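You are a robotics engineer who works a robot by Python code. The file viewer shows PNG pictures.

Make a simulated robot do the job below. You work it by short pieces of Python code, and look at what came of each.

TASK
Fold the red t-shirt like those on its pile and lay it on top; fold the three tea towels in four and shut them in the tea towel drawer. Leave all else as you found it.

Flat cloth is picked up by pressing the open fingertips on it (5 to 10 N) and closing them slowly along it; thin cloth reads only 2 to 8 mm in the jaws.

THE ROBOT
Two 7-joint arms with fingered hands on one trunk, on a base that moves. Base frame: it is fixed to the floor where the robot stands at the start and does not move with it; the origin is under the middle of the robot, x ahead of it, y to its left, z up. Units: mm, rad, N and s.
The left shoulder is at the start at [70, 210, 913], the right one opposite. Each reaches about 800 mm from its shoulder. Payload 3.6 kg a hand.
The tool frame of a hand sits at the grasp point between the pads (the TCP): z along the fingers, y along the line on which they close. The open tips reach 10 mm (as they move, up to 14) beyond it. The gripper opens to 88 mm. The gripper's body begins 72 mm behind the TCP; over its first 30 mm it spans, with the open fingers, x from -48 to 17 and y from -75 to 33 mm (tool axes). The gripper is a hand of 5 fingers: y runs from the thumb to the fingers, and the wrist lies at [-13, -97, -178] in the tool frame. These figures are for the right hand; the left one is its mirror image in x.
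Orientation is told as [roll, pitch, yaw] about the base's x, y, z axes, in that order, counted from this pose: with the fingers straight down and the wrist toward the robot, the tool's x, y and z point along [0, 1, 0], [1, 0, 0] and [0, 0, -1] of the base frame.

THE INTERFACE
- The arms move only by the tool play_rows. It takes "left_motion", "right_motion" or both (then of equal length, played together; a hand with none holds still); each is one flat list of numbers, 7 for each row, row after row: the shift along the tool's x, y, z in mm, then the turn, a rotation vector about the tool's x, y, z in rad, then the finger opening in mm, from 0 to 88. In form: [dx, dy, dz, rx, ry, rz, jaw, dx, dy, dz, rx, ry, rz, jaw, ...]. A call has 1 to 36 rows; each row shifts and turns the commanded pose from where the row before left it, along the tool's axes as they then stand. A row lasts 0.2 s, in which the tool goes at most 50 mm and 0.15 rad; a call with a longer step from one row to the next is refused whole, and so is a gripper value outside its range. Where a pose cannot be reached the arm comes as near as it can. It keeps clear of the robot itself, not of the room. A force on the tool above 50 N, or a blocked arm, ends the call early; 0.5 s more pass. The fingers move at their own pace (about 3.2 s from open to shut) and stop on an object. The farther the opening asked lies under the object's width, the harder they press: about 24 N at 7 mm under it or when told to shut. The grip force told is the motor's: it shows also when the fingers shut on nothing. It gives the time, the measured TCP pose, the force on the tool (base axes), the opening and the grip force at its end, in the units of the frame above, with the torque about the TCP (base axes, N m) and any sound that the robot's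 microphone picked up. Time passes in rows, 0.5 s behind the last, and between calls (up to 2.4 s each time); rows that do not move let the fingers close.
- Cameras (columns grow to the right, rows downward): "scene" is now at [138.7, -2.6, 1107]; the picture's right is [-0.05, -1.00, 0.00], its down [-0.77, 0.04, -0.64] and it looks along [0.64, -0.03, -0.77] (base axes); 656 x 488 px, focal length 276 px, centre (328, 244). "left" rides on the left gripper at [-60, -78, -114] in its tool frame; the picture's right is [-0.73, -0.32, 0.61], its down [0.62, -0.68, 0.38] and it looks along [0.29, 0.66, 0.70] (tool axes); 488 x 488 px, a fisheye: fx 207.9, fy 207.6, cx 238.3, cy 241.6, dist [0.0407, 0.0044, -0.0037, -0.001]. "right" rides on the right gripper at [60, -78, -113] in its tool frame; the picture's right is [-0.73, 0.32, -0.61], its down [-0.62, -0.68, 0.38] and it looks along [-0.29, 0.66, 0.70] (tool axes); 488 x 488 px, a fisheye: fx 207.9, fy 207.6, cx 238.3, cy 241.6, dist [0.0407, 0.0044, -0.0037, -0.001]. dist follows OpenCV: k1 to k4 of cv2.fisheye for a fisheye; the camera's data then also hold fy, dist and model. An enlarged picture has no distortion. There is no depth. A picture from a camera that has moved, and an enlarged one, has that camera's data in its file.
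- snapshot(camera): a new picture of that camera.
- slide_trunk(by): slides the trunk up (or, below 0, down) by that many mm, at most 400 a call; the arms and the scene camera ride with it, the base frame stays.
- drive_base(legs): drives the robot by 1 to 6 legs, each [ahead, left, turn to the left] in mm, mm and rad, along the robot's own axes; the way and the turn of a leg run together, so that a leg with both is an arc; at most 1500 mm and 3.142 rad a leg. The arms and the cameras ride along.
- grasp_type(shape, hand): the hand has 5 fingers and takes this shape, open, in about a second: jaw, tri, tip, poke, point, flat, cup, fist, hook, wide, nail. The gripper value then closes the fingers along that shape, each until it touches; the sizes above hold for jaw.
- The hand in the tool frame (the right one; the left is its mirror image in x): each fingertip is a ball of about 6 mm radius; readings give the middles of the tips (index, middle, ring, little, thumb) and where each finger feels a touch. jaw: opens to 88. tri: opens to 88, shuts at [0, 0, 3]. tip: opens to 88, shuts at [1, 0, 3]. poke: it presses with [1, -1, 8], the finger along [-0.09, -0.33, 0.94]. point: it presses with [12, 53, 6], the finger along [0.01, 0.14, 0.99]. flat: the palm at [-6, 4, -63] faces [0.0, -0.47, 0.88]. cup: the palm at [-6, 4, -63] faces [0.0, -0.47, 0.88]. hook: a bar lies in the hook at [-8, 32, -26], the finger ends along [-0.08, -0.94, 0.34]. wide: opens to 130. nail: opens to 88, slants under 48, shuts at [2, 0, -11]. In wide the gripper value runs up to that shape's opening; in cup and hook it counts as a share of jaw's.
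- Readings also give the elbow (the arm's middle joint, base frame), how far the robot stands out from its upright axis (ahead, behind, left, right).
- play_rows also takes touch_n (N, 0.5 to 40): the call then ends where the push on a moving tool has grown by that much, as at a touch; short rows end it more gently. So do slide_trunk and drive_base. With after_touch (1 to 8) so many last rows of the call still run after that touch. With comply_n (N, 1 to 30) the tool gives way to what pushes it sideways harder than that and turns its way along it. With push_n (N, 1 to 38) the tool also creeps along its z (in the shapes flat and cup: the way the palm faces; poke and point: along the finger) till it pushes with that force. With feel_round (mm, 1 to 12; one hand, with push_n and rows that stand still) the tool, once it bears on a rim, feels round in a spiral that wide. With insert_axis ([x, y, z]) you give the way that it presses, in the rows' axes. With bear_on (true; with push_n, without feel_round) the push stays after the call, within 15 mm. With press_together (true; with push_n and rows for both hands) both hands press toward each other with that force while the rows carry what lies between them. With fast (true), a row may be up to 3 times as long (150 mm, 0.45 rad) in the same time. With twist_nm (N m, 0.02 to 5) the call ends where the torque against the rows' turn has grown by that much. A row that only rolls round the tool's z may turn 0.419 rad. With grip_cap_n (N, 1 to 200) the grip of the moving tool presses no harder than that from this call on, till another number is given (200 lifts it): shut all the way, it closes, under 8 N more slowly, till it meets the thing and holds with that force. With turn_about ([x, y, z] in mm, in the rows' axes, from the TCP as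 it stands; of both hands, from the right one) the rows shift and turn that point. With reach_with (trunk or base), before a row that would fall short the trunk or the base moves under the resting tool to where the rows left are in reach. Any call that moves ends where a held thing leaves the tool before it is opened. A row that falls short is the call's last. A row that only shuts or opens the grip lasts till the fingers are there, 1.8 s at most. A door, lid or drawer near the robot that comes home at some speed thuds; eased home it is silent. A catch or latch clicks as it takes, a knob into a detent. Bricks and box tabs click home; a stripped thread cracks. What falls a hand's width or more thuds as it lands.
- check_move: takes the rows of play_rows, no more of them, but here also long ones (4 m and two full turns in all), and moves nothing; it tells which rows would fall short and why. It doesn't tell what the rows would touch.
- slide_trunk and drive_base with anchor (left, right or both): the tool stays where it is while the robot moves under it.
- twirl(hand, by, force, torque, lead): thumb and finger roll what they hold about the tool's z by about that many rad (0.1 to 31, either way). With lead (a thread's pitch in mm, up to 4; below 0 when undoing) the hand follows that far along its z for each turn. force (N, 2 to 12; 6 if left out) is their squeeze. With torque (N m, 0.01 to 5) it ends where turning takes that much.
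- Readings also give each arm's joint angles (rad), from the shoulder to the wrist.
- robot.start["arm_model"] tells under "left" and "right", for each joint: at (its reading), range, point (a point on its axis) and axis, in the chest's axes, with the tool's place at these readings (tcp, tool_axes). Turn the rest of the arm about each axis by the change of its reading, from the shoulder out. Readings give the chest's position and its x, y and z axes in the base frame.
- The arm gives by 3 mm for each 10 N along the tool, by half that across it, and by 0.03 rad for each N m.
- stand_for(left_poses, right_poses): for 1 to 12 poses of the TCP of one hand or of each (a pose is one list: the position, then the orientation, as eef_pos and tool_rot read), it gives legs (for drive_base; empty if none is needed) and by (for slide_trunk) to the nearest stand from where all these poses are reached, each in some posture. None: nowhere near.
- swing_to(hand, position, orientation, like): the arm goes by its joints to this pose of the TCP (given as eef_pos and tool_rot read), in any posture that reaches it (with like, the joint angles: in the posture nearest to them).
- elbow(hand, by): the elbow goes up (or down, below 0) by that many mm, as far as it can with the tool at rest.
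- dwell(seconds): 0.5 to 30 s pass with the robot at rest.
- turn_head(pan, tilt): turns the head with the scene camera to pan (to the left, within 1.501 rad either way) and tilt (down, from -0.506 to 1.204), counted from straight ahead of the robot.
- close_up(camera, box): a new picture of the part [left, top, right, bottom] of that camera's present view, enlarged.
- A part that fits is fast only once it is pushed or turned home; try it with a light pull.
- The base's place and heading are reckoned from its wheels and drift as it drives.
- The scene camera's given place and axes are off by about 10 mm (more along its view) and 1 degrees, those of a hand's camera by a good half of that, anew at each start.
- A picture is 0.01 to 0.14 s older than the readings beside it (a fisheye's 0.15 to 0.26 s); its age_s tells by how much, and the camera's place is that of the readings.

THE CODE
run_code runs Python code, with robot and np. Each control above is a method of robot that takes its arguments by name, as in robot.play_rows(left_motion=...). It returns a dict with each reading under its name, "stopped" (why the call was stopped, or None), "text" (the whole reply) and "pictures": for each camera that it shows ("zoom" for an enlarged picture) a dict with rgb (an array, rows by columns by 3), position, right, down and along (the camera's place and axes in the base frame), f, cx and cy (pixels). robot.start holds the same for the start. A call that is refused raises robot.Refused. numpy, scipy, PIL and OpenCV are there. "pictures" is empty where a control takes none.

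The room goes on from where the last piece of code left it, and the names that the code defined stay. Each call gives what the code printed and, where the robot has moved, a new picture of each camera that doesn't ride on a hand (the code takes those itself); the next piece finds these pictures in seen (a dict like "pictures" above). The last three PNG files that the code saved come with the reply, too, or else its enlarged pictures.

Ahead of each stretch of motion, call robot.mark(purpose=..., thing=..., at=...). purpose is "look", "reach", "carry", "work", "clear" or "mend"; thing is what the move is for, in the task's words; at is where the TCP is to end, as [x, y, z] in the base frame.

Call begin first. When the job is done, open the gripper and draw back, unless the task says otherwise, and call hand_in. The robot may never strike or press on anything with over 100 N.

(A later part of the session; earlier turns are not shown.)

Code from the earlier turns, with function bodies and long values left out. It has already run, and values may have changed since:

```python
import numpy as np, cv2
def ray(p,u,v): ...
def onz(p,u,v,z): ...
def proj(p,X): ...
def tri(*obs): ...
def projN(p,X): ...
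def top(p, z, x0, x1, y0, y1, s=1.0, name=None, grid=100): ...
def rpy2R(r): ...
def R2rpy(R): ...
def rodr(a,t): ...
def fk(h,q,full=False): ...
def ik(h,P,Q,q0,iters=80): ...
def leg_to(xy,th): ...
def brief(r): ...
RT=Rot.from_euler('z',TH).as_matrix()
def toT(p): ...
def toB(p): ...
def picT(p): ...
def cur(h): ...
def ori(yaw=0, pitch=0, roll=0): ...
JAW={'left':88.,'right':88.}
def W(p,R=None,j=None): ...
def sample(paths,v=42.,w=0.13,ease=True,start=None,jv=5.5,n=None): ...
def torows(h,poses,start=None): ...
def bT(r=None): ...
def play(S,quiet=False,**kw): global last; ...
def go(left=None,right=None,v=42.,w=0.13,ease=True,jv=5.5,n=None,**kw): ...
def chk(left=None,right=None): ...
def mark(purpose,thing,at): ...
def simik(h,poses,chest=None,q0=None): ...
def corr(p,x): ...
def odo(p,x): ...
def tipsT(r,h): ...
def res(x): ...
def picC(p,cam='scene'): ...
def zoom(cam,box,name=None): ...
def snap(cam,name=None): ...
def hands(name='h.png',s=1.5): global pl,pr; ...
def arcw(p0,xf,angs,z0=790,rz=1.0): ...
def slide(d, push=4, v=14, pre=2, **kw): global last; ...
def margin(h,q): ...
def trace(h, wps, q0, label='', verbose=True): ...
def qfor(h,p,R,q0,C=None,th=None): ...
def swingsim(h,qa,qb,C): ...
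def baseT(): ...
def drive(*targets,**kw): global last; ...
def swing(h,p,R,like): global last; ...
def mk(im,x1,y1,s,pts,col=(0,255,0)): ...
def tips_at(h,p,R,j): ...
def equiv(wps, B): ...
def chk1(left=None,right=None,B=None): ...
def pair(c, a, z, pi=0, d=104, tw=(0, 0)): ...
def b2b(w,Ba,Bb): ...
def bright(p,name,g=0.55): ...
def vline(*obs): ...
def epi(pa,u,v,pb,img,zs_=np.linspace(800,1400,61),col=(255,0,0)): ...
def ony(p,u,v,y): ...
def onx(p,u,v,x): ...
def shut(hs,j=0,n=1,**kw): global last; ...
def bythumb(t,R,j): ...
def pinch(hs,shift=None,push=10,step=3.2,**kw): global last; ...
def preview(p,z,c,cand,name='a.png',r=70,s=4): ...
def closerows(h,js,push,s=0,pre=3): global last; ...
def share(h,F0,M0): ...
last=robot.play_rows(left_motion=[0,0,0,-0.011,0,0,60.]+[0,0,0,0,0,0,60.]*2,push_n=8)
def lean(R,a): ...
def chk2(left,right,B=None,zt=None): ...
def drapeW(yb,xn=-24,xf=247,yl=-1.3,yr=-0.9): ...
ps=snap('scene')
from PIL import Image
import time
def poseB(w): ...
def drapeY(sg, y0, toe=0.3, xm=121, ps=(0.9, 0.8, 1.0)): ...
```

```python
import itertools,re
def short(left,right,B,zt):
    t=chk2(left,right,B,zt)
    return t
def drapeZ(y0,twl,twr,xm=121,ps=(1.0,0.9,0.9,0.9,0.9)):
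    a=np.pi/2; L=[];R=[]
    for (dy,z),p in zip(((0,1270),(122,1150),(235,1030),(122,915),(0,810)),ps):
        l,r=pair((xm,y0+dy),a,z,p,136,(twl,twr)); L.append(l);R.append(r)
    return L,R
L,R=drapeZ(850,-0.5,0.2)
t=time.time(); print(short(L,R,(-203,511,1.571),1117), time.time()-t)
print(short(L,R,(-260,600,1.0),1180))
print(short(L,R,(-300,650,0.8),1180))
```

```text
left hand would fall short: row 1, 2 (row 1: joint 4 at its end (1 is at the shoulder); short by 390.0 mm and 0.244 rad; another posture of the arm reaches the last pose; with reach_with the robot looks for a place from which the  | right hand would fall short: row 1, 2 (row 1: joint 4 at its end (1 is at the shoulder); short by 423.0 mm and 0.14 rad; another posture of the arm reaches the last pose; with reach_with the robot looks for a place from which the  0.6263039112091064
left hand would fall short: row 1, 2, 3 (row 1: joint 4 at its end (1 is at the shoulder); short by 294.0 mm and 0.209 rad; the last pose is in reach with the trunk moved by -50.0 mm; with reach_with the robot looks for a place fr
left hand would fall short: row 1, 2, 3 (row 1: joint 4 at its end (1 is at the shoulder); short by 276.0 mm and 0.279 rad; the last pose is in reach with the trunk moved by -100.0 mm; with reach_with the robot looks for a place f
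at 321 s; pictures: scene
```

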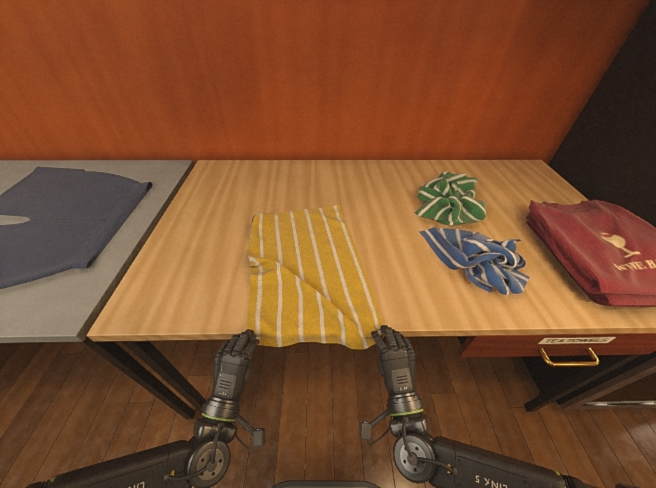

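```python
def via(B,zt,xc=560,dz=0,p=0.9):
    c=np.array(B[:2])+xc*np.array([np.cos(B[2]),np.sin(B[2])])
    return pair(c,B[2],zt+dz,p,136,(-0.2,0.2))
def fails(t):
    out=[]
    for part in t.split(' | '):
        m=re.match(r'(left|right) hand would fall short: row ([0-9, to]+) \((.{0,45})',part)
        if m: out.append(m.group(1)[0]+':'+m.group(2)+' '+m.group(3))
    return out
res=[]
t0=time.time()
for hd,bx,dy,zt in itertools.product((0.6,0.9,1.2,1.5),(-340,-270,-210),(150,250,350),(1120,)):
    B=(bx,850-dy,hd); L,R=drapeZ(850,-0.5,0.0,ps=(0.9,0.8,0.7,0.7,0.7)); l,r=via(B,zt)
    f=fails(chk2([l]+L,[r]+R,B,zt)); res.append((hd,bx,dy,zt,f)); print(hd,bx,dy,zt,f)
print(time.time()-t0)
```

```text
0.6 -340 150 1120 ['l:2, 3, 5, 6 row 2: joint 1, 6 at its end (1 is at the sho']
0.6 -340 250 1120 ['l:2, 3, 4, 5, 6 row 2: joint 1, 6 at its end (1 is at the sho', 'r:4 row 4: the arm is stretched; short by 15.0 mm']
0.6 -340 350 1120 ['l:2, 5, 6 row 2: joint 1, 6 at its end (1 is at the sho', 'r:4, 5 row 4: the arm is stretched; short by 165.0 m']
0.6 -270 150 1120 ['l:2, 3, 4, 5, 6 row 2: joint 1, 6 at its end (1 is at the sho']
0.6 -270 250 1120 ['l:2, 3, 4, 5, 6 row 2: joint 1, 6 at its end (1 is at the sho']
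0.6 -270 350 1120 ['l:2, 3, 4, 5, 6 row 2: joint 1, 6 at its end (1 is at the sho', 'r:4, 5 row 4: the arm is stretched; short by 68.0 mm']
0.6 -210 150 1120 ['l:2, 3, 4, 5, 6 row 2: joint 4, 6 at its end (1 is at the sho']
0.6 -210 250 1120 ['l:2, 3, 4, 5, 6 row 2: joint 4, 6 at its end (1 is at the sho']
0.6 -210 350 1120 ['l:2, 3, 4, 5, 6 row 2: joint 4, 6 at its end (1 is at the sho', 'r:4 row 4: the arm is stretched; short by 13.0 mm']
0.9 -340 150 1120 ["l:2, 3, 4, 5, 6 row 2: the arm would meet the robot's body; s"]
0.9 -340 250 1120 ["l:2, 3, 5, 6 row 2: the arm would meet the robot's body; s"]
0.9 -340 350 1120 ['l:6 row 6: joint 3, 6 at its end (1 is at the sho', 'r:4 row 4: the arm is stretched; short by 31.0 mm']
0.9 -270 150 1120 ['l:2, 3, 4, 5, 6 row 2: joint 1, 6 at its end (1 is at the sho']
0.9 -270 250 1120 ['l:2, 3, 5, 6 row 2: joint 1, 6 at its end (1 is at the sho']
0.9 -270 350 1120 ['l:5, 6 row 5: joint 3, 6 at its end (1 is at the sho']
0.9 -210 150 1120 ['l:2, 3, 4, 5, 6 row 2: joint 4, 6 at its end (1 is at the sho']
0.9 -210 250 1120 ['l:2, 3, 4, 5, 6 row 2: joint 1, 4, 6 at its end (1 is at the ']
0.9 -210 350 1120 ['l:2, 3, 5, 6 row 2: joint 1, 6 at its end (1 is at the sho']
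1.2 -340 150 1120 ["l:2, 3, 4, 5, 6 row 2: the arm would meet the robot's body; s"]
1.2 -340 250 1120 ["l:2, 3, 5, 6 row 2: the arm would meet the robot's body; s"]
1.2 -340 350 1120 ["l:6 row 6: the arm would meet the robot's body; s"]
1.2 -270 150 1120 ["l:2, 3, 4, 5, 6 row 2: the arm would meet the robot's body; s"]
1.2 -270 250 1120 ["l:2, 3, 5, 6 row 2: the arm would meet the robot's body; s"]
1.2 -270 350 1120 ["l:6 row 6: the arm would meet the robot's body; s"]
1.2 -210 150 1120 ['l:2, 3, 4, 5, 6 row 2: joint 4, 6 at its end (1 is at the sho', 'r:2 row 2: joint 4 at its end (1 is at the should']
1.2 -210 250 1120 ["l:2, 3, 5, 6 row 2: the arm would meet the robot's body; s"]
1.2 -210 350 1120 ['l:5, 6 row 5: joint 3, 6 at its end (1 is at the sho']
1.5 -340 150 1120 ["l:2, 3, 4, 5, 6 row 2: the arm would meet the robot's body; s", 'r:2 row 2: joint 4 at its end (1 is at the should']
1.5 -340 250 1120 ["l:2, 3, 4, 5, 6 row 2: the arm would meet the robot's body; s"]
1.5 -340 350 1120 ["l:2, 3, 4, 5, 6 row 2: the arm would meet the robot's body; s"]
1.5 -270 150 1120 ['l:2, 3, 4, 5, 6 row 2: joint 4, 6 at its end (1 is at the sho', 'r:2, 3 row 2: joint 4 at its end (1 is at the should']
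1.5 -270 250 1120 ["l:2, 3, 5, 6 row 2: the arm would meet the robot's body; s"]
1.5 -270 350 1120 []
1.5 -210 150 1120 ['l:2, 3, 4, 5, 6 row 2: joint 4, 6 at its end (1 is at the sho', 'r:2, 3, 4 row 2: joint 4 at its end (1 is at the should']
1.5 -210 250 1120 ["l:2, 3, 5, 6 row 2: the arm would meet the robot's body; s", 'r:2, 3 row 2: joint 4 at its end (1 is at the should']
1.5 -210 350 1120 ["l:6 row 6: the arm would meet the robot's body; s"]
16.765741109848022
at 321 s; pictures: scene
```

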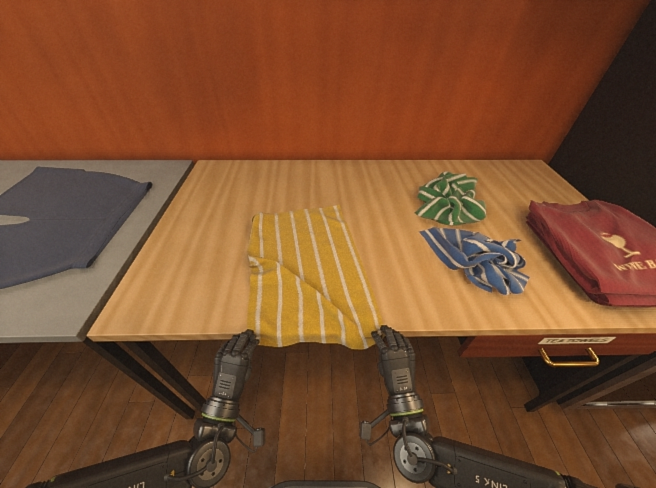

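```python
for hd,bx,dy,zt in itertools.product((0.9,1.1,1.3,1.5),(-280,-220),(400,450,500),(1080,1130)):
    B=(bx,850-dy,hd); L,R=drapeZ(850,-0.4,0.0,ps=(1.0,0.9,0.8,0.7,0.6)); l,r=via(B,zt)
    f=fails(chk2([l]+L,[r]+R,B,zt)); print(hd,bx,dy,zt,f)
```

```text
0.9 -280 400 1080 ['l:5, 6 row 5: joint 3, 6 at its end (1 is at the sho', 'r:4 row 4: the arm is stretched; short by 28.0 mm']
0.9 -280 400 1130 ['l:5, 6 row 5: joint 3, 6 at its end (1 is at the sho', 'r:4 row 4: the arm is stretched; short by 29.0 mm']
0.9 -280 450 1080 ['l:6 row 6: joint 3, 6 at its end (1 is at the sho', 'r:4, 5 row 4: the arm is stretched; short by 103.0 m']
0.9 -280 450 1130 ['l:6 row 6: joint 3, 6 at its end (1 is at the sho', 'r:4, 5 row 4: the arm is stretched; short by 98.0 mm']
0.9 -280 500 1080 ['l:6 row 6: joint 3, 6 at its end (1 is at the sho', 'r:3, 4, 5 row 3: the arm is stretched; short by 21.0 mm']
0.9 -280 500 1130 ['l:6 row 6: joint 3, 6 at its end (1 is at the sho', 'r:3, 4, 5, 6 row 3: the arm is stretched; short by 8.0 mm ']
0.9 -220 400 1080 ['l:2, 3, 5, 6 row 2: joint 1, 6 at its end (1 is at the sho']
0.9 -220 400 1130 ['l:2, 5, 6 row 2: joint 1, 6 at its end (1 is at the sho']
0.9 -220 450 1080 ['l:6 row 6: joint 3, 6 at its end (1 is at the sho', 'r:4, 5 row 4: the arm is stretched; short by 48.0 mm']
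0.9 -220 450 1130 ['l:5, 6 row 5: joint 3, 6 at its end (1 is at the sho', 'r:4, 5 row 4: the arm is stretched; short by 47.0 mm']
0.9 -220 500 1080 ['l:6 row 6: joint 3, 6 at its end (1 is at the sho', 'r:4, 5 row 4: the arm is stretched; short by 123.0 m']
0.9 -220 500 1130 ['r:4, 5 row 4: the arm is stretched; short by 117.0 m']
1.1 -280 400 1080 ["l:6 row 6: the arm would meet the robot's body; s"]
1.1 -280 400 1130 ['l:6 row 6: joint 3, 6 at its end (1 is at the sho']
1.1 -280 450 1080 ['r:4 row 4: the arm is stretched; short by 28.0 mm']
1.1 -280 450 1130 ['l:6 row 6: joint 3, 6 at its end (1 is at the sho', 'r:4 row 4: the arm is stretched; short by 28.0 mm']
1.1 -280 500 1080 ['r:4, 5 row 4: the arm is stretched; short by 103.0 m']
1.1 -280 500 1130 ['r:4, 5 row 4: the arm is stretched; short by 98.0 mm']
1.1 -220 400 1080 ['l:6 row 6: joint 3, 6 at its end (1 is at the sho']
1.1 -220 400 1130 ['l:5, 6 row 5: joint 3, 6 at its end (1 is at the sho']
1.1 -220 450 1080 ['l:6 row 6: joint 3, 6 at its end (1 is at the sho']
1.1 -220 450 1130 ['l:6 row 6: joint 3, 6 at its end (1 is at the sho']
1.1 -220 500 1080 ['l:6 row 6: joint 3, 6 at its end (1 is at the sho', 'r:4, 5 row 4: the arm is stretched; short by 50.0 mm']
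1.1 -220 500 1130 ['l:6 row 6: joint 3, 6 at its end (1 is at the sho', 'r:4, 5 row 4: the arm is stretched; short by 49.0 mm']
1.3 -280 400 1080 ["l:6 row 6: the arm would meet the robot's body; s"]
1.3 -280 400 1130 ['l:6 row 6: joint 2, 6 at its end (1 is at the sho']
1.3 -280 450 1080 []
1.3 -280 450 1130 []
1.3 -280 500 1080 ['r:4 row 4: the arm is stretched; short by 35.0 mm']
1.3 -280 500 1130 ['r:4, 5 row 4: the arm is stretched; short by 35.0 mm']
1.3 -220 400 1080 ["l:6 row 6: the arm would meet the robot's body; s"]
1.3 -220 400 1130 ["l:6 row 6: the arm would meet the robot's body; s"]
1.3 -220 450 1080 []
1.3 -220 450 1130 ['l:6 row 6: joint 3, 6 at its end (1 is at the sho']
1.3 -220 500 1080 []
1.3 -220 500 1130 []
1.5 -280 400 1080 []
1.5 -280 400 1130 []
1.5 -280 450 1080 []
1.5 -280 450 1130 []
1.5 -280 500 1080 ['l:4 row 4: joint 2 at its end (1 is at the should']
1.5 -280 500 1130 ['l:4 row 4: joint 2 at its end (1 is at the should']
1.5 -220 400 1080 ["l:6 row 6: the arm would meet the robot's body; s"]
1.5 -220 400 1130 []
1.5 -220 450 1080 []
1.5 -220 450 1130 []
1.5 -220 500 1080 []
1.5 -220 500 1130 []
at 321 s; pictures: scene
```

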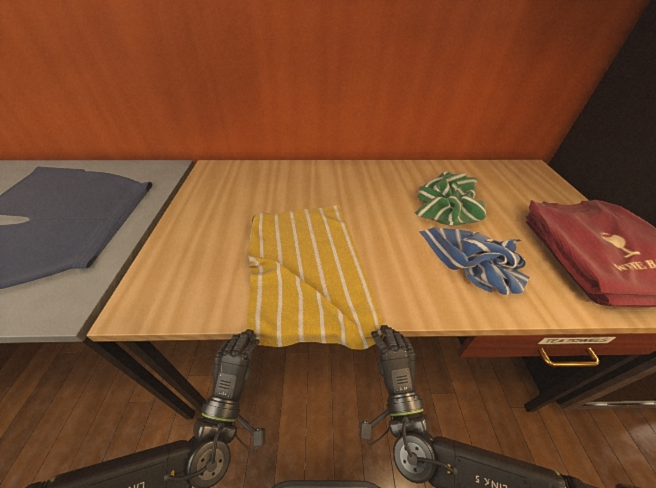

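```python
l1,r1=W((-24,1042,815),cur('left')[1]),W((-20,779,818),cur('right')[1])
l2,r2=pair((50,900),0,1000,1.15,135,(-0.2,0.2))
l3,r3=pair((90,890),0,1300,1.05,136,(-0.2,0.2))
print(chk1([l1,l2,l3],[r1,r2,r3]))
if not fails(chk1([l1,l2,l3],[r1,r2,r3])):
    mark('work','yellow tea towel',l3[0])
    go([l1,l2,l3],[r1,r2,r3],v=[25,42,42])
    last=robot.turn_head(pan=0,tilt=0.35)
    ps=snap('scene'); Image.fromarray(ps['rgb']).resize((1312,976),Image.LANCZOS).save('s.png'); hands()
```

```text
left hand would fall short: row 3 (row 3: joint 4 at its end (1 is at the shoulder); short by 275.0 mm and 0.087 rad; another posture of the arm reaches the last pose; with reach_with the robot looks for a place from which the row | right hand would fall short: row 3 (row 3: joint 4 at its end (1 is at the shoulder); short by 270.0 mm and 0.087 rad; another posture of the arm reaches the last pose; with reach_with the robot looks for a place from which the ro
at 321 s; pictures: scene
```

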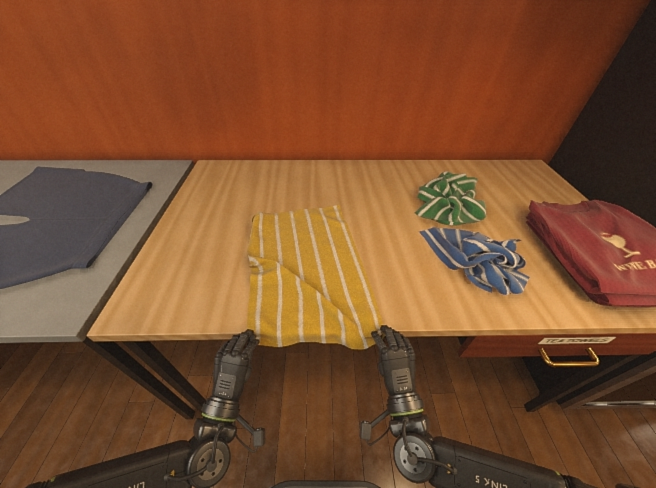

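```python
l2,r2=pair((120,895),0,1040,1.05,135,(-0.2,0.2))
l3,r3=pair((130,888),0,1300,1.0,136,(-0.2,0.2))
t=chk1([l1,l2,l3],[r1,r2,r3]); print(t)
if not fails(t):
    mark('work','yellow tea towel',l3[0])
    go([l1,l2,l3],[r1,r2,r3],v=[25,42,42])
    last=robot.turn_head(pan=0,tilt=0.35)
    ps=snap('scene'); Image.fromarray(ps['rgb']).resize((1312,976),Image.LANCZOS).save('s.png'); hands()
```

```text
every row is in reach
t 321.6 stopped: stopped in row 2 (left hand): the held thing left the tool; the commanded pose is now the measured one | baseT [-428.  886.] -0.005 chest z 1117.2
  left [ -23.6 1041.7  792.4] [ 0.01 -1.2  -0.2 ] F [ 0.3 -3.5 -4.8] open 0.0 grip 21.0 elb [-324. 1325.  911.]
  right [-18.1 779.8 798.3] [-0.01 -1.2   0.15] F [ 1.2 -1.7  1.1] open 2.4 grip 24.0 elb [-318.  485.  881.]
   left joints allow a turn about the tool's z of [1.396, -2.618]
   right joints allow a turn about the tool's z of [2.269, -3.665]
   stopped in row 2 (left hand) the held thing left the tool; the commanded pose is now the measured one
   err left [-153.6   17.7 -507.6] rot 0.199 rows 16
   err right [-148.1   27.8 -501.7] rot 0.203 rows 16
at 324 s; pictures: scene, s.png, h.png
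```

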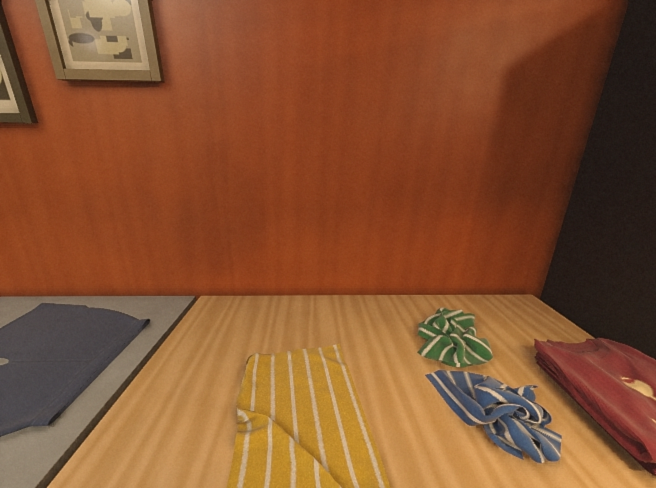

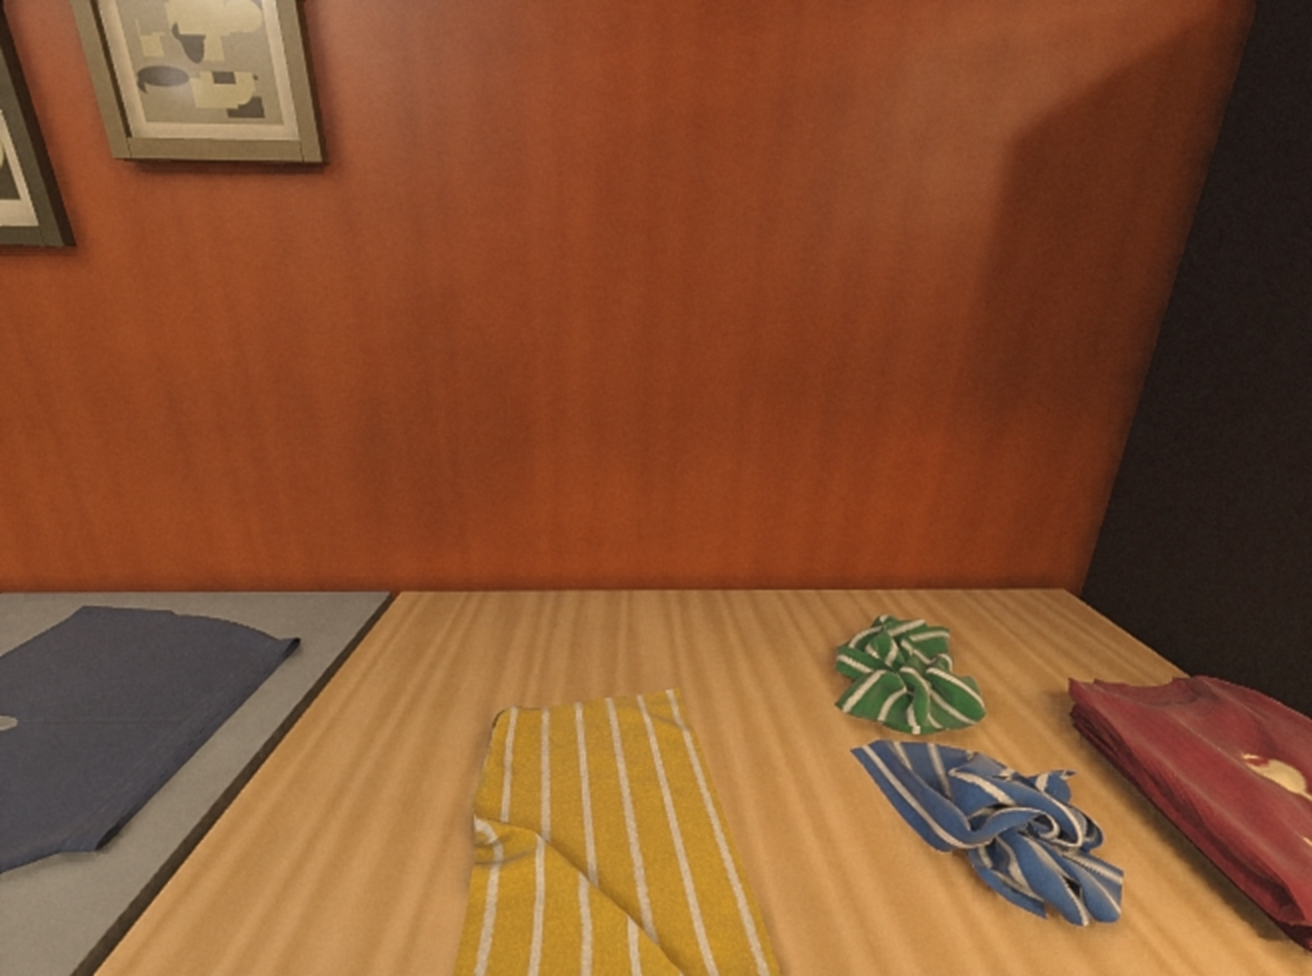

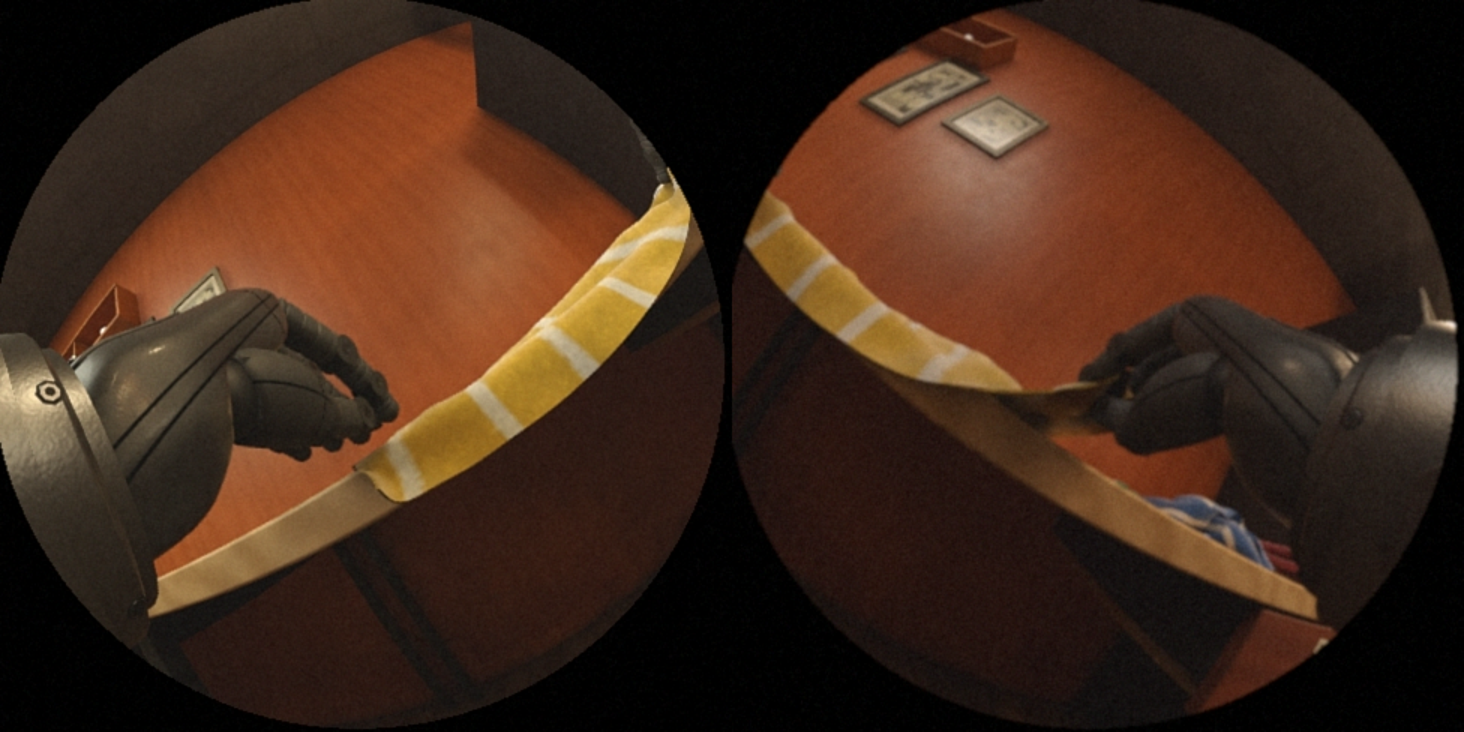

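```python
last=robot.turn_head(pan=0,tilt=0.9)
ps=snap('scene'); 
u,v=proj(ps,np.array([-20,1030,780.]))[:2]; print(u,v)
zs=zoom('scene',[u-50,v-40,u+50,v+35],'z1.png')
pl=snap('left'); u,v=proj(pl,np.array([-20,1030,780.]))[:2]; print(u,v)
zl=zoom('left',[u-60,v-60,u+60,v+60],'z2.png')
pr=snap('right'); u,v=proj(pr,cur('right')[0])[:2]; print(u,v)
zr=zoom('right',[u-60,v-60,u+60,v+60],'z3.png')
print(last['left_fingertips'],last['right_fingertips'])
```

```text
262.53410346478574 303.62704678760815
273.68589473631636 289.12873676477557
241.83850094707554 276.7742883064467
[[-9.2, 0.7, 2.4], [9.7, 1.9, 3.2], [22.6, 5.3, 0.8], [35.8, 3.9, -10.2], [0.8, 3.5, -0.1]] [[10.0, 4.7, 1.7], [-10.2, 10.6, 4.0], [-22.5, 4.1, 0.6], [-36.3, 4.5, -10.1], [-1.4, 7.6, -3.3]]
at 328 s; pictures: scene, z1.png, z2.png, z3.png
```

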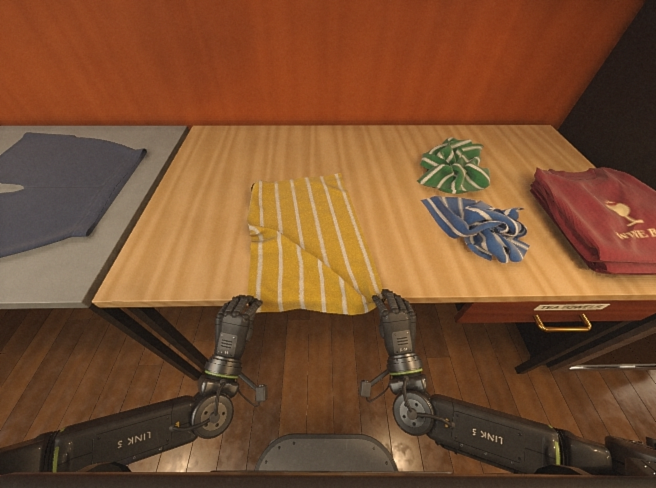

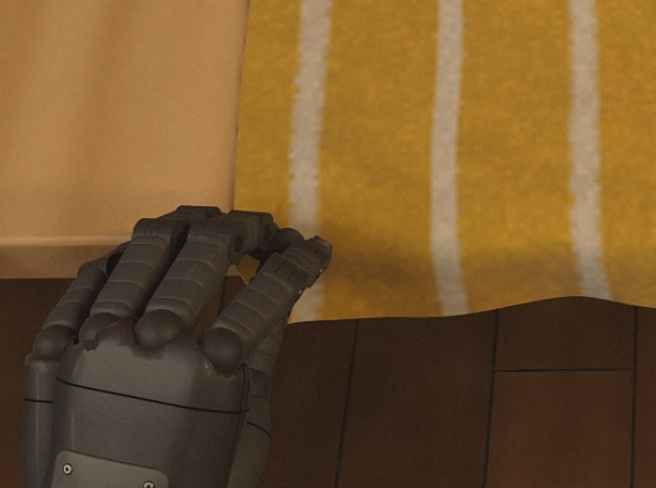

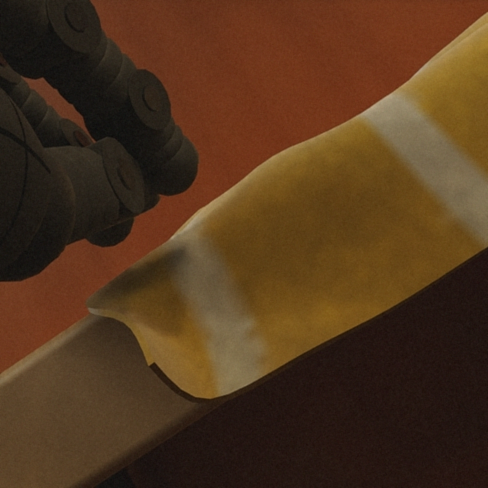

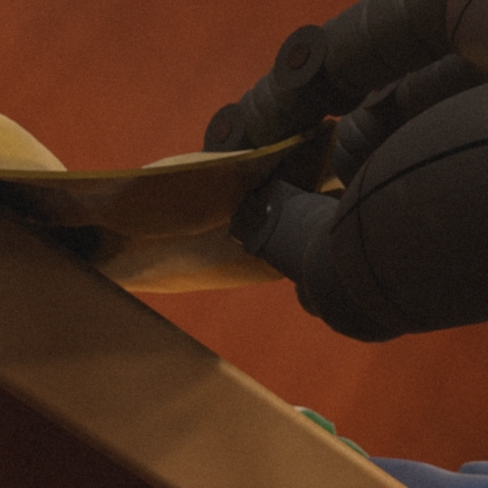

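```python
print('stripe end',tri((zs,305,322),(zl,238,392)))
print('left edge at table',onz(zs,236,236,782), onz(zs,246,60,782), 'stripe',onz(zs,303,200,782))
print('table edge top',onz(zs,20,243,780),onz(zs,100,243,780))
print('zl edge',ony(zl,92,305,1046),ony(zl,152,365,1048),ony(zl,205,398,1035))
print('table edge zl',onx(zl,10,372,-5),onx(zl,85,315,-5),onx(zl,110,485,-5))
```

```text
stripe end (array([ -29. , 1042.8,  755.1]), [0.8, 0.8])
left edge at table [ -10.85279111 1062.94813094  782.        ] [  59.15937294 1072.362294    782.        ] stripe [   2.83181934 1042.78098423  782.        ]
table edge top [ -12.88607936 1135.16095483  780.        ] [ -12.70486353 1108.4871702   780.        ]
zl edge [ -65.20123119 1046.          776.48257638] [ -48.75167625 1048.          766.21639939] [ -82.40208842 1035.          761.22844995]
table edge zl [  -5.         1089.04525618  780.4957887 ] [  -5.         1068.14935932  781.41668153] [  -5.         1081.00884717  751.65551883]
at 328 s; pictures: none, as the robot has not moved
```

```python
Rl=ori(-0.2,1.25)
def WT(p,R,j): 
    # thumb tip centre at p
    return W(np.array(p,float)-R@np.array([0,-(j/2+6),2.]),R,j)
path=[WT((-52,1049,778),Rl,16),WT((-54,1049,742),Rl,46),WT((-40,1046,737),Rl,52),WT((-20,1042,741),Rl,52)]
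print([w[0].round(0) for w in path]); print(chk1(path))
mark('mend','yellow tea towel',path[-1][0])
go(path,v=[20,20,12,10],touch_n=None) if False else go(path,v=[20,20,12,10])
pl=snap('left'); u,v=proj(pl,np.array([-20,1040,765.]))[:2]
zl=zoom('left',[u-60,v-60,u+60,v+60],'z2.png')
```

```text
[array([ -50., 1049.,  792.]), array([ -47., 1048.,  770.]), array([ -32., 1044.,  768.]), array([ -12., 1040.,  772.])]
every row is in reach
t 332.1 stopped: None | baseT [-428.  887.] -0.005 chest z 1117.0
  left [ -11.7 1040.2  771.8] [ 0.01 -1.25 -0.21] F [ 0.  -3.3 -5.4] open 52.1 grip 0.0 elb [-336. 1306.  890.]
  right [-18.3 780.  798.3] [-0.   -1.2   0.15] F [ 1.3 -1.6  0.8] open 2.4 grip 24.0 elb [-318.  485.  880.]
   left joints allow a turn about the tool's z of [1.571, -2.967]
   err left [ 0.2 -0.2 -0.2] rot 0.005 rows 13
at 332 s; pictures: scene, z2.png
```

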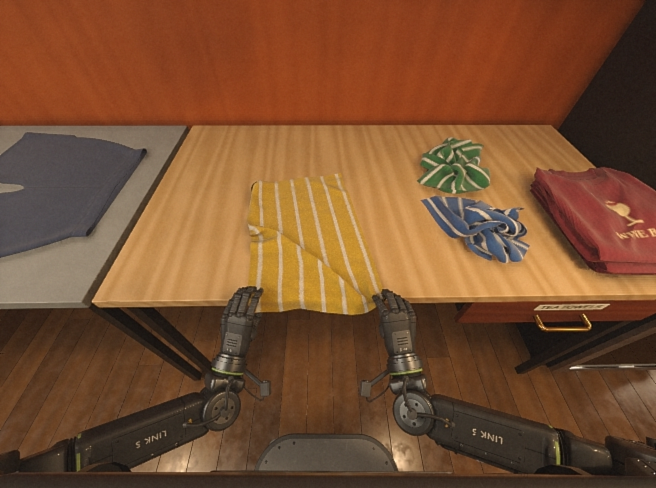

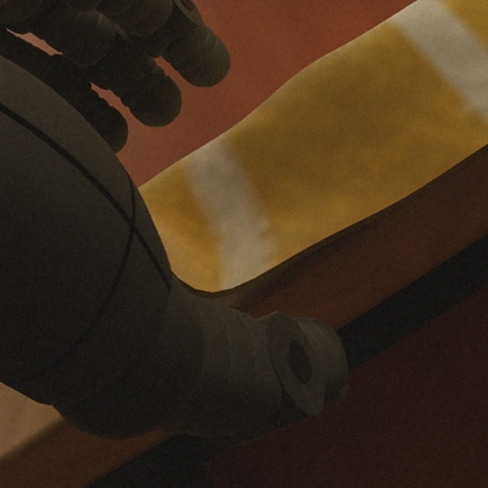

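```python
mark('mend','yellow tea towel',np.array([-14,1042,795.]))
go([WT((-19,1042,762),Rl,36),WT((-17,1042,780),Rl,20),WT((-14,1042,788),Rl,0)],v=10,ease=False,quiet=True)
shut(['left'])
print(last['left_fingertips'])
pl=snap('left'); u,v=proj(pl,cur('left')[0])[:2]
zl=zoom('left',[u-60,v-60,u+60,v+60],'z2.png')
ps=snap('scene');u,v=proj(ps,np.array([-20,1030,780.]))[:2]
zs=zoom('scene',[u-50,v-40,u+50,v+35],'z1.png')
```

```text
t 336.5 stopped: None | baseT [-428.  887.] -0.005 chest z 1117.0
  left [ -14.4 1042.2  794.8] [-0.02 -1.25 -0.19] F [ 0.  -3.3 -5. ] open 1.4 grip 23.7 elb [-339. 1315.  899.]
  right [-18.4 779.9 798.3] [-0.   -1.2   0.15] F [ 1.1 -1.4  1. ] open 2.4 grip 23.9 elb [-318.  485.  880.]
   left_mean force [-0.5, -3.25, -5.05]
   right_mean force [0.78, -1.76, 0.94]
   left joints allow a turn about the tool's z of [1.571, -2.793]
[[-8.4, 7.2, 2.7], [9.8, 4.8, 2.4], [23.2, 1.4, 1.0], [36.2, 2.8, -10.3], [-0.2, 4.3, -2.3]]
at 337 s; pictures: scene, z2.png, z1.png
```

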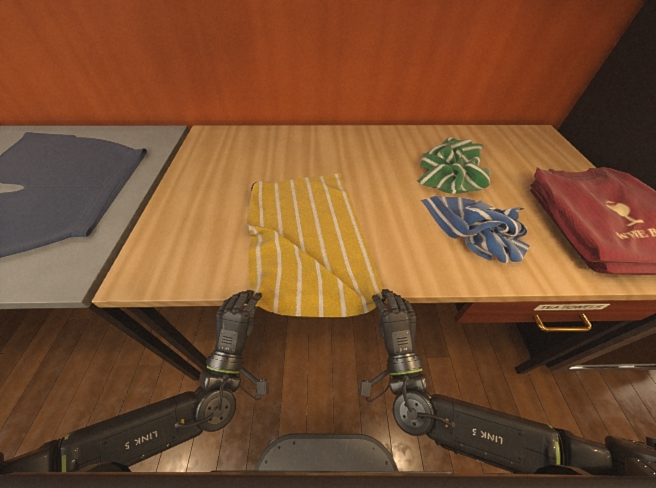

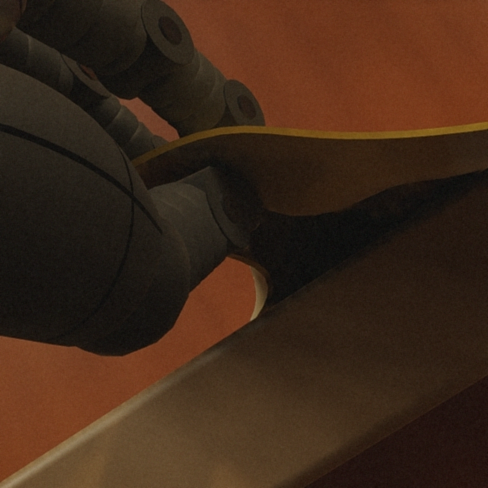

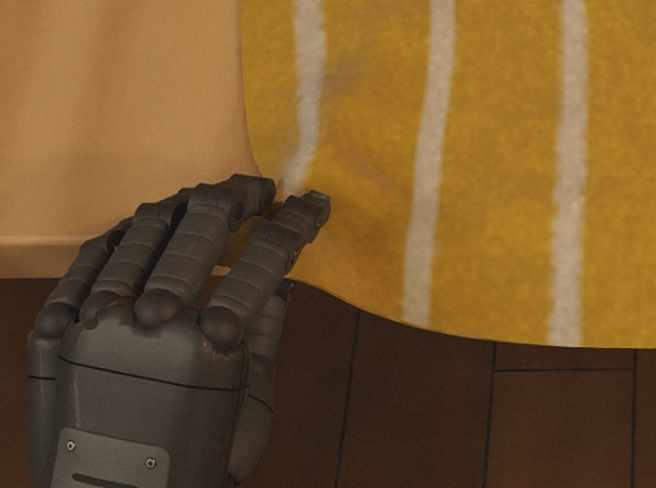

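```python
l1,r1=W((-12,1041,830),cur('left')[1]),W((-14,779,830),cur('right')[1])
l2,r2=pair((120,898),0,1040,1.05,131,(-0.2,0.15))
l3,r3=pair((130,888),0,1300,1.0,131,(-0.2,0.15))
t=chk1([l1,l2,l3],[r1,r2,r3]); print(t)
if not fails(t):
    mark('work','yellow tea towel',l3[0])
    go([l1,l2,l3],[r1,r2,r3],v=[25,42,42])
    if not last['stopped']: last=robot.turn_head(pan=0,tilt=0.45)
    ps=snap('scene'); Image.fromarray(ps['rgb']).resize((1312,976),Image.LANCZOS).save('s.png'); hands()
```

```text
every row is in reach
t 340.5 stopped: None | baseT [-428.  887.] -0.005 chest z 1115.5
  left [ 131.5 1017.6 1299.4] [-0.  -1.  -0.2] F [ 0.  -2.3 -4.3] open 1.4 grip 24.0 elb [-114. 1289. 1126.]
  right [ 130.6  756.7 1299.8] [ 0.   -1.    0.15] F [ 0.4 -1.5  0.8] open 2.4 grip 24.3 elb [-115.  490. 1131.]
   left joints allow a turn about the tool's z of [2.967, -0.175]
   right joints allow a turn about the tool's z of [0.175, -2.967]
   err left [ 1.5 -1.4 -0.6] rot 0.003 rows 15
   err right [ 0.6 -0.3 -0.2] rot 0.002 rows 15
at 343 s; pictures: scene, s.png, h.png
```

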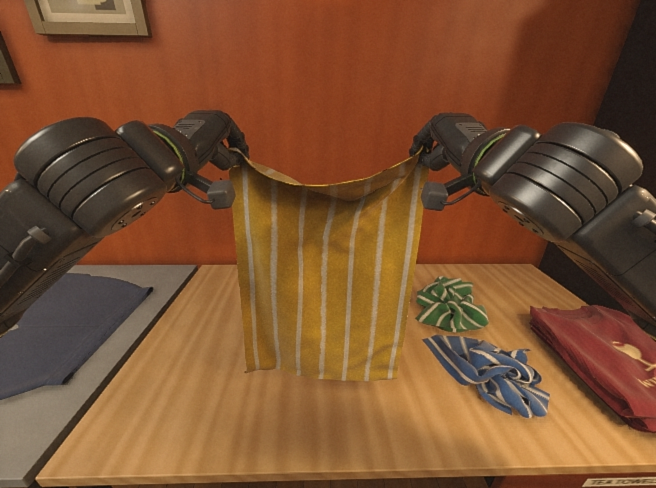

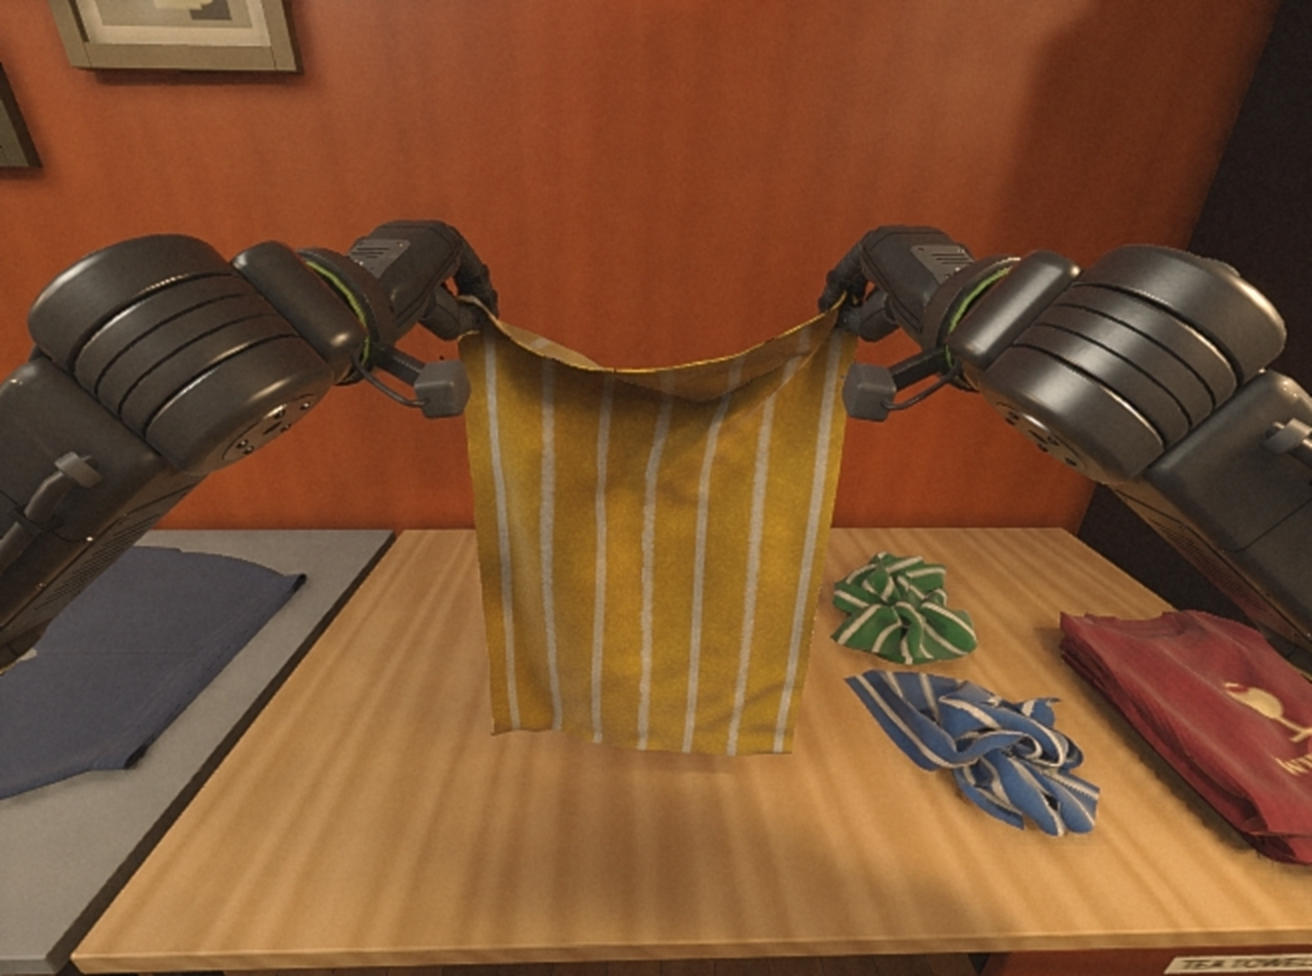

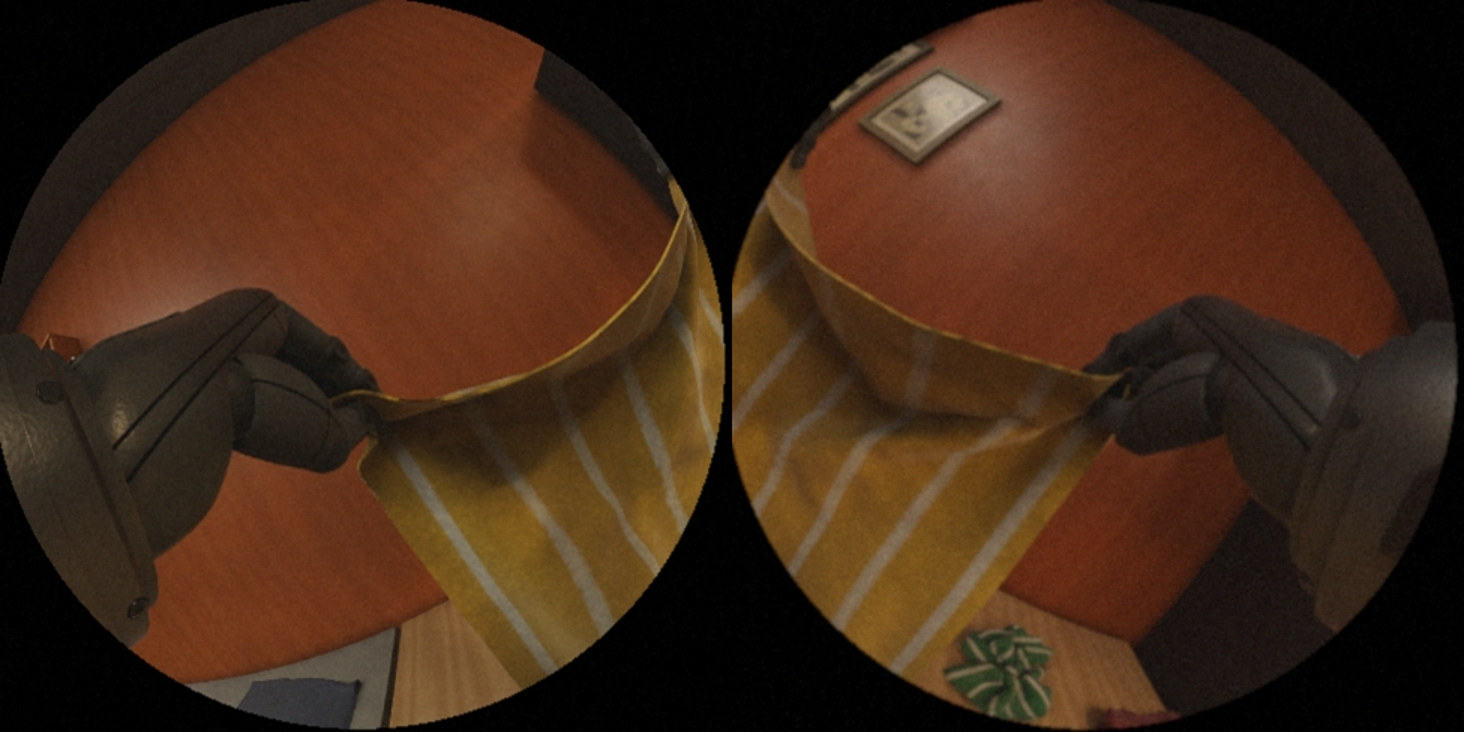

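```python
for x in (135,150,165):
    print(x,[onx(ps,u/2,v/2,x).round(0) for u,v in ((493,734),(793,752),(514,730),(779,752),(640,750))])
# length of top hem, from both hand cameras
pts=[tri((ps,548/2,358/2),(pl,470/1.5,398/1.5)),tri((ps,612/2,371/2),(pl,553/1.5,366/1.5))]
print(pts)
print(tri((pl,415/1.5,470/1.5),(ps,493/2,370/2)))
print(last['left_joint angles'],last['right_joint angles'])
zs=zoom('scene',[215,120,445,230],'z1.png')
```

```text
135 [array([ 135., 1058.,  879.]), array([135., 739., 854.]), array([ 135., 1035.,  885.]), array([135., 754., 854.]), array([135., 903., 856.])]
150 [array([ 150., 1064.,  861.]), array([150., 734., 836.]), array([ 150., 1040.,  868.]), array([150., 749., 836.]), array([150., 904., 838.])]
165 [array([ 165., 1070.,  844.]), array([165., 728., 818.]), array([ 165., 1046.,  850.]), array([165., 744., 818.]), array([165., 904., 820.])]
[(array([ 140.6,  973.3, 1276.8]), [4.7, 4.7]), (array([ 156.8,  925.1, 1261.1]), [2.1, 2.1])]
(array([ 141. , 1015.6, 1266. ]), [3.5, 3.5])
[1.527, 0.738, -0.78, 2.086, 0.524, -1.295, 0.902] [1.552, 0.721, -0.81, 2.086, 0.487, -1.342, 0.929]
at 344 s; pictures: z1.png
```

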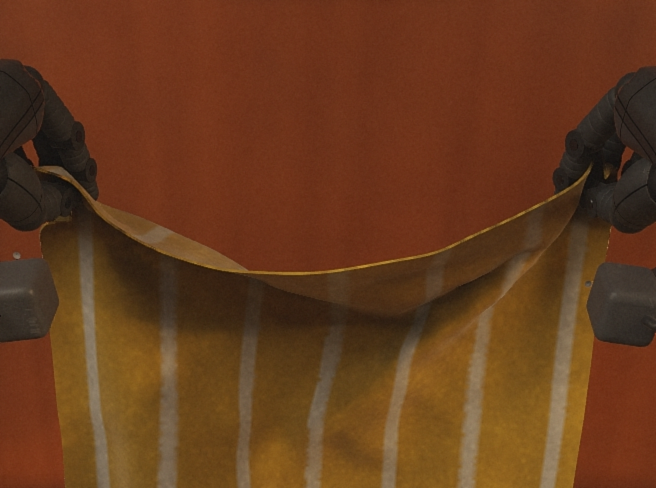

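```python
def drapeZ(y0,twl=-0.4,twr=0.05,xm=132,d=143,pe=0.7):
    a=np.pi/2; L=[];R=[]
    for (dy,z,p) in ((-25,1275,1.0),(25,1235,1.0),(140,1130,0.9),(235,1015,0.8),(120,925,pe),(5,815,pe)):
        l,r=pair((xm,y0+dy),a,z,p,d,(twl,twr)); L.append(l);R.append(r)
    return L,R
for hd,bx,dy in itertools.product((1.35,1.45,1.55),(-260,-230),(430,460,490)):
    B=(bx,900-dy,hd); L,R=drapeZ(900)
    print(hd,bx,dy,fails(chk2(L,R,B,1116)))
```

```text
1.35 -260 430 ["l:6 row 6: the arm would meet the robot's body; s"]
1.35 -260 460 ['l:6 row 6: joint 2, 6 at its end (1 is at the sho']
1.35 -260 490 ['r:4 row 4: the arm is stretched; short by 16.0 mm']
1.35 -230 430 ["l:6 row 6: the arm would meet the robot's body; s"]
1.35 -230 460 ['l:6 row 6: joint 2, 3, 6 at its end (1 is at the ']
1.35 -230 490 []
1.45 -260 430 []
1.45 -260 460 []
1.45 -260 490 []
1.45 -230 430 []
1.45 -230 460 []
1.45 -230 490 []
1.55 -260 430 []
1.55 -260 460 []
1.55 -260 490 ['l:4 row 4: joint 2 at its end (1 is at the should']
1.55 -230 430 []
1.55 -230 460 []
1.55 -230 490 []
at 344 s; pictures: scene
```

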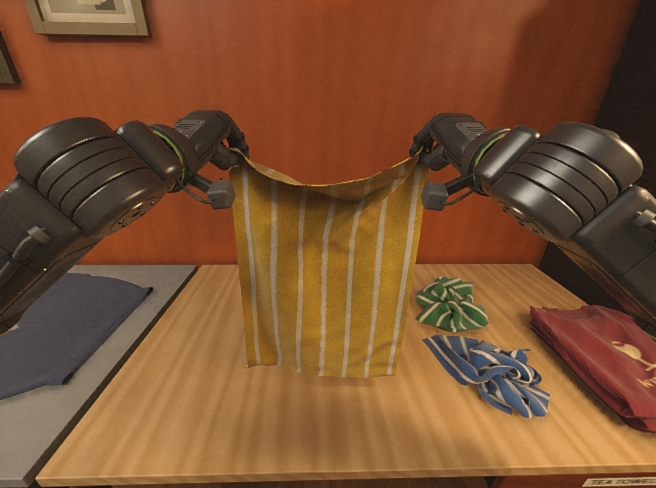

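```python
mark('carry','yellow tea towel',np.array([-195,1035,1300.]))
drive((-245,480,1.48))
last=robot.turn_head(pan=-0.5,tilt=0.6)
ps=snap('scene'); Image.fromarray(ps['rgb']).resize((1312,976),Image.LANCZOS).save('s.png')
top(ps,780,-200,600,600,1500,1.0,'t.png');
```

```text
t 347.6 stopped: None | baseT [-246.  493.] 1.485 chest z 1115.5
  left [-329.7 1062.6 1300. ] [ 0.01 -1.    1.28] F [ 2.8  0.1 -4.3] open 0.3 grip 24.2 elb [-622.  839. 1127.]
  right [ -69.1 1040.9 1299.5] [ 0.   -1.    1.64] F [1.7 0.8 0.5] open 2.4 grip 22.9 elb [ 175.  775. 1131.]
   cut short leg 1
at 349 s; pictures: scene, s.png, t.png
```

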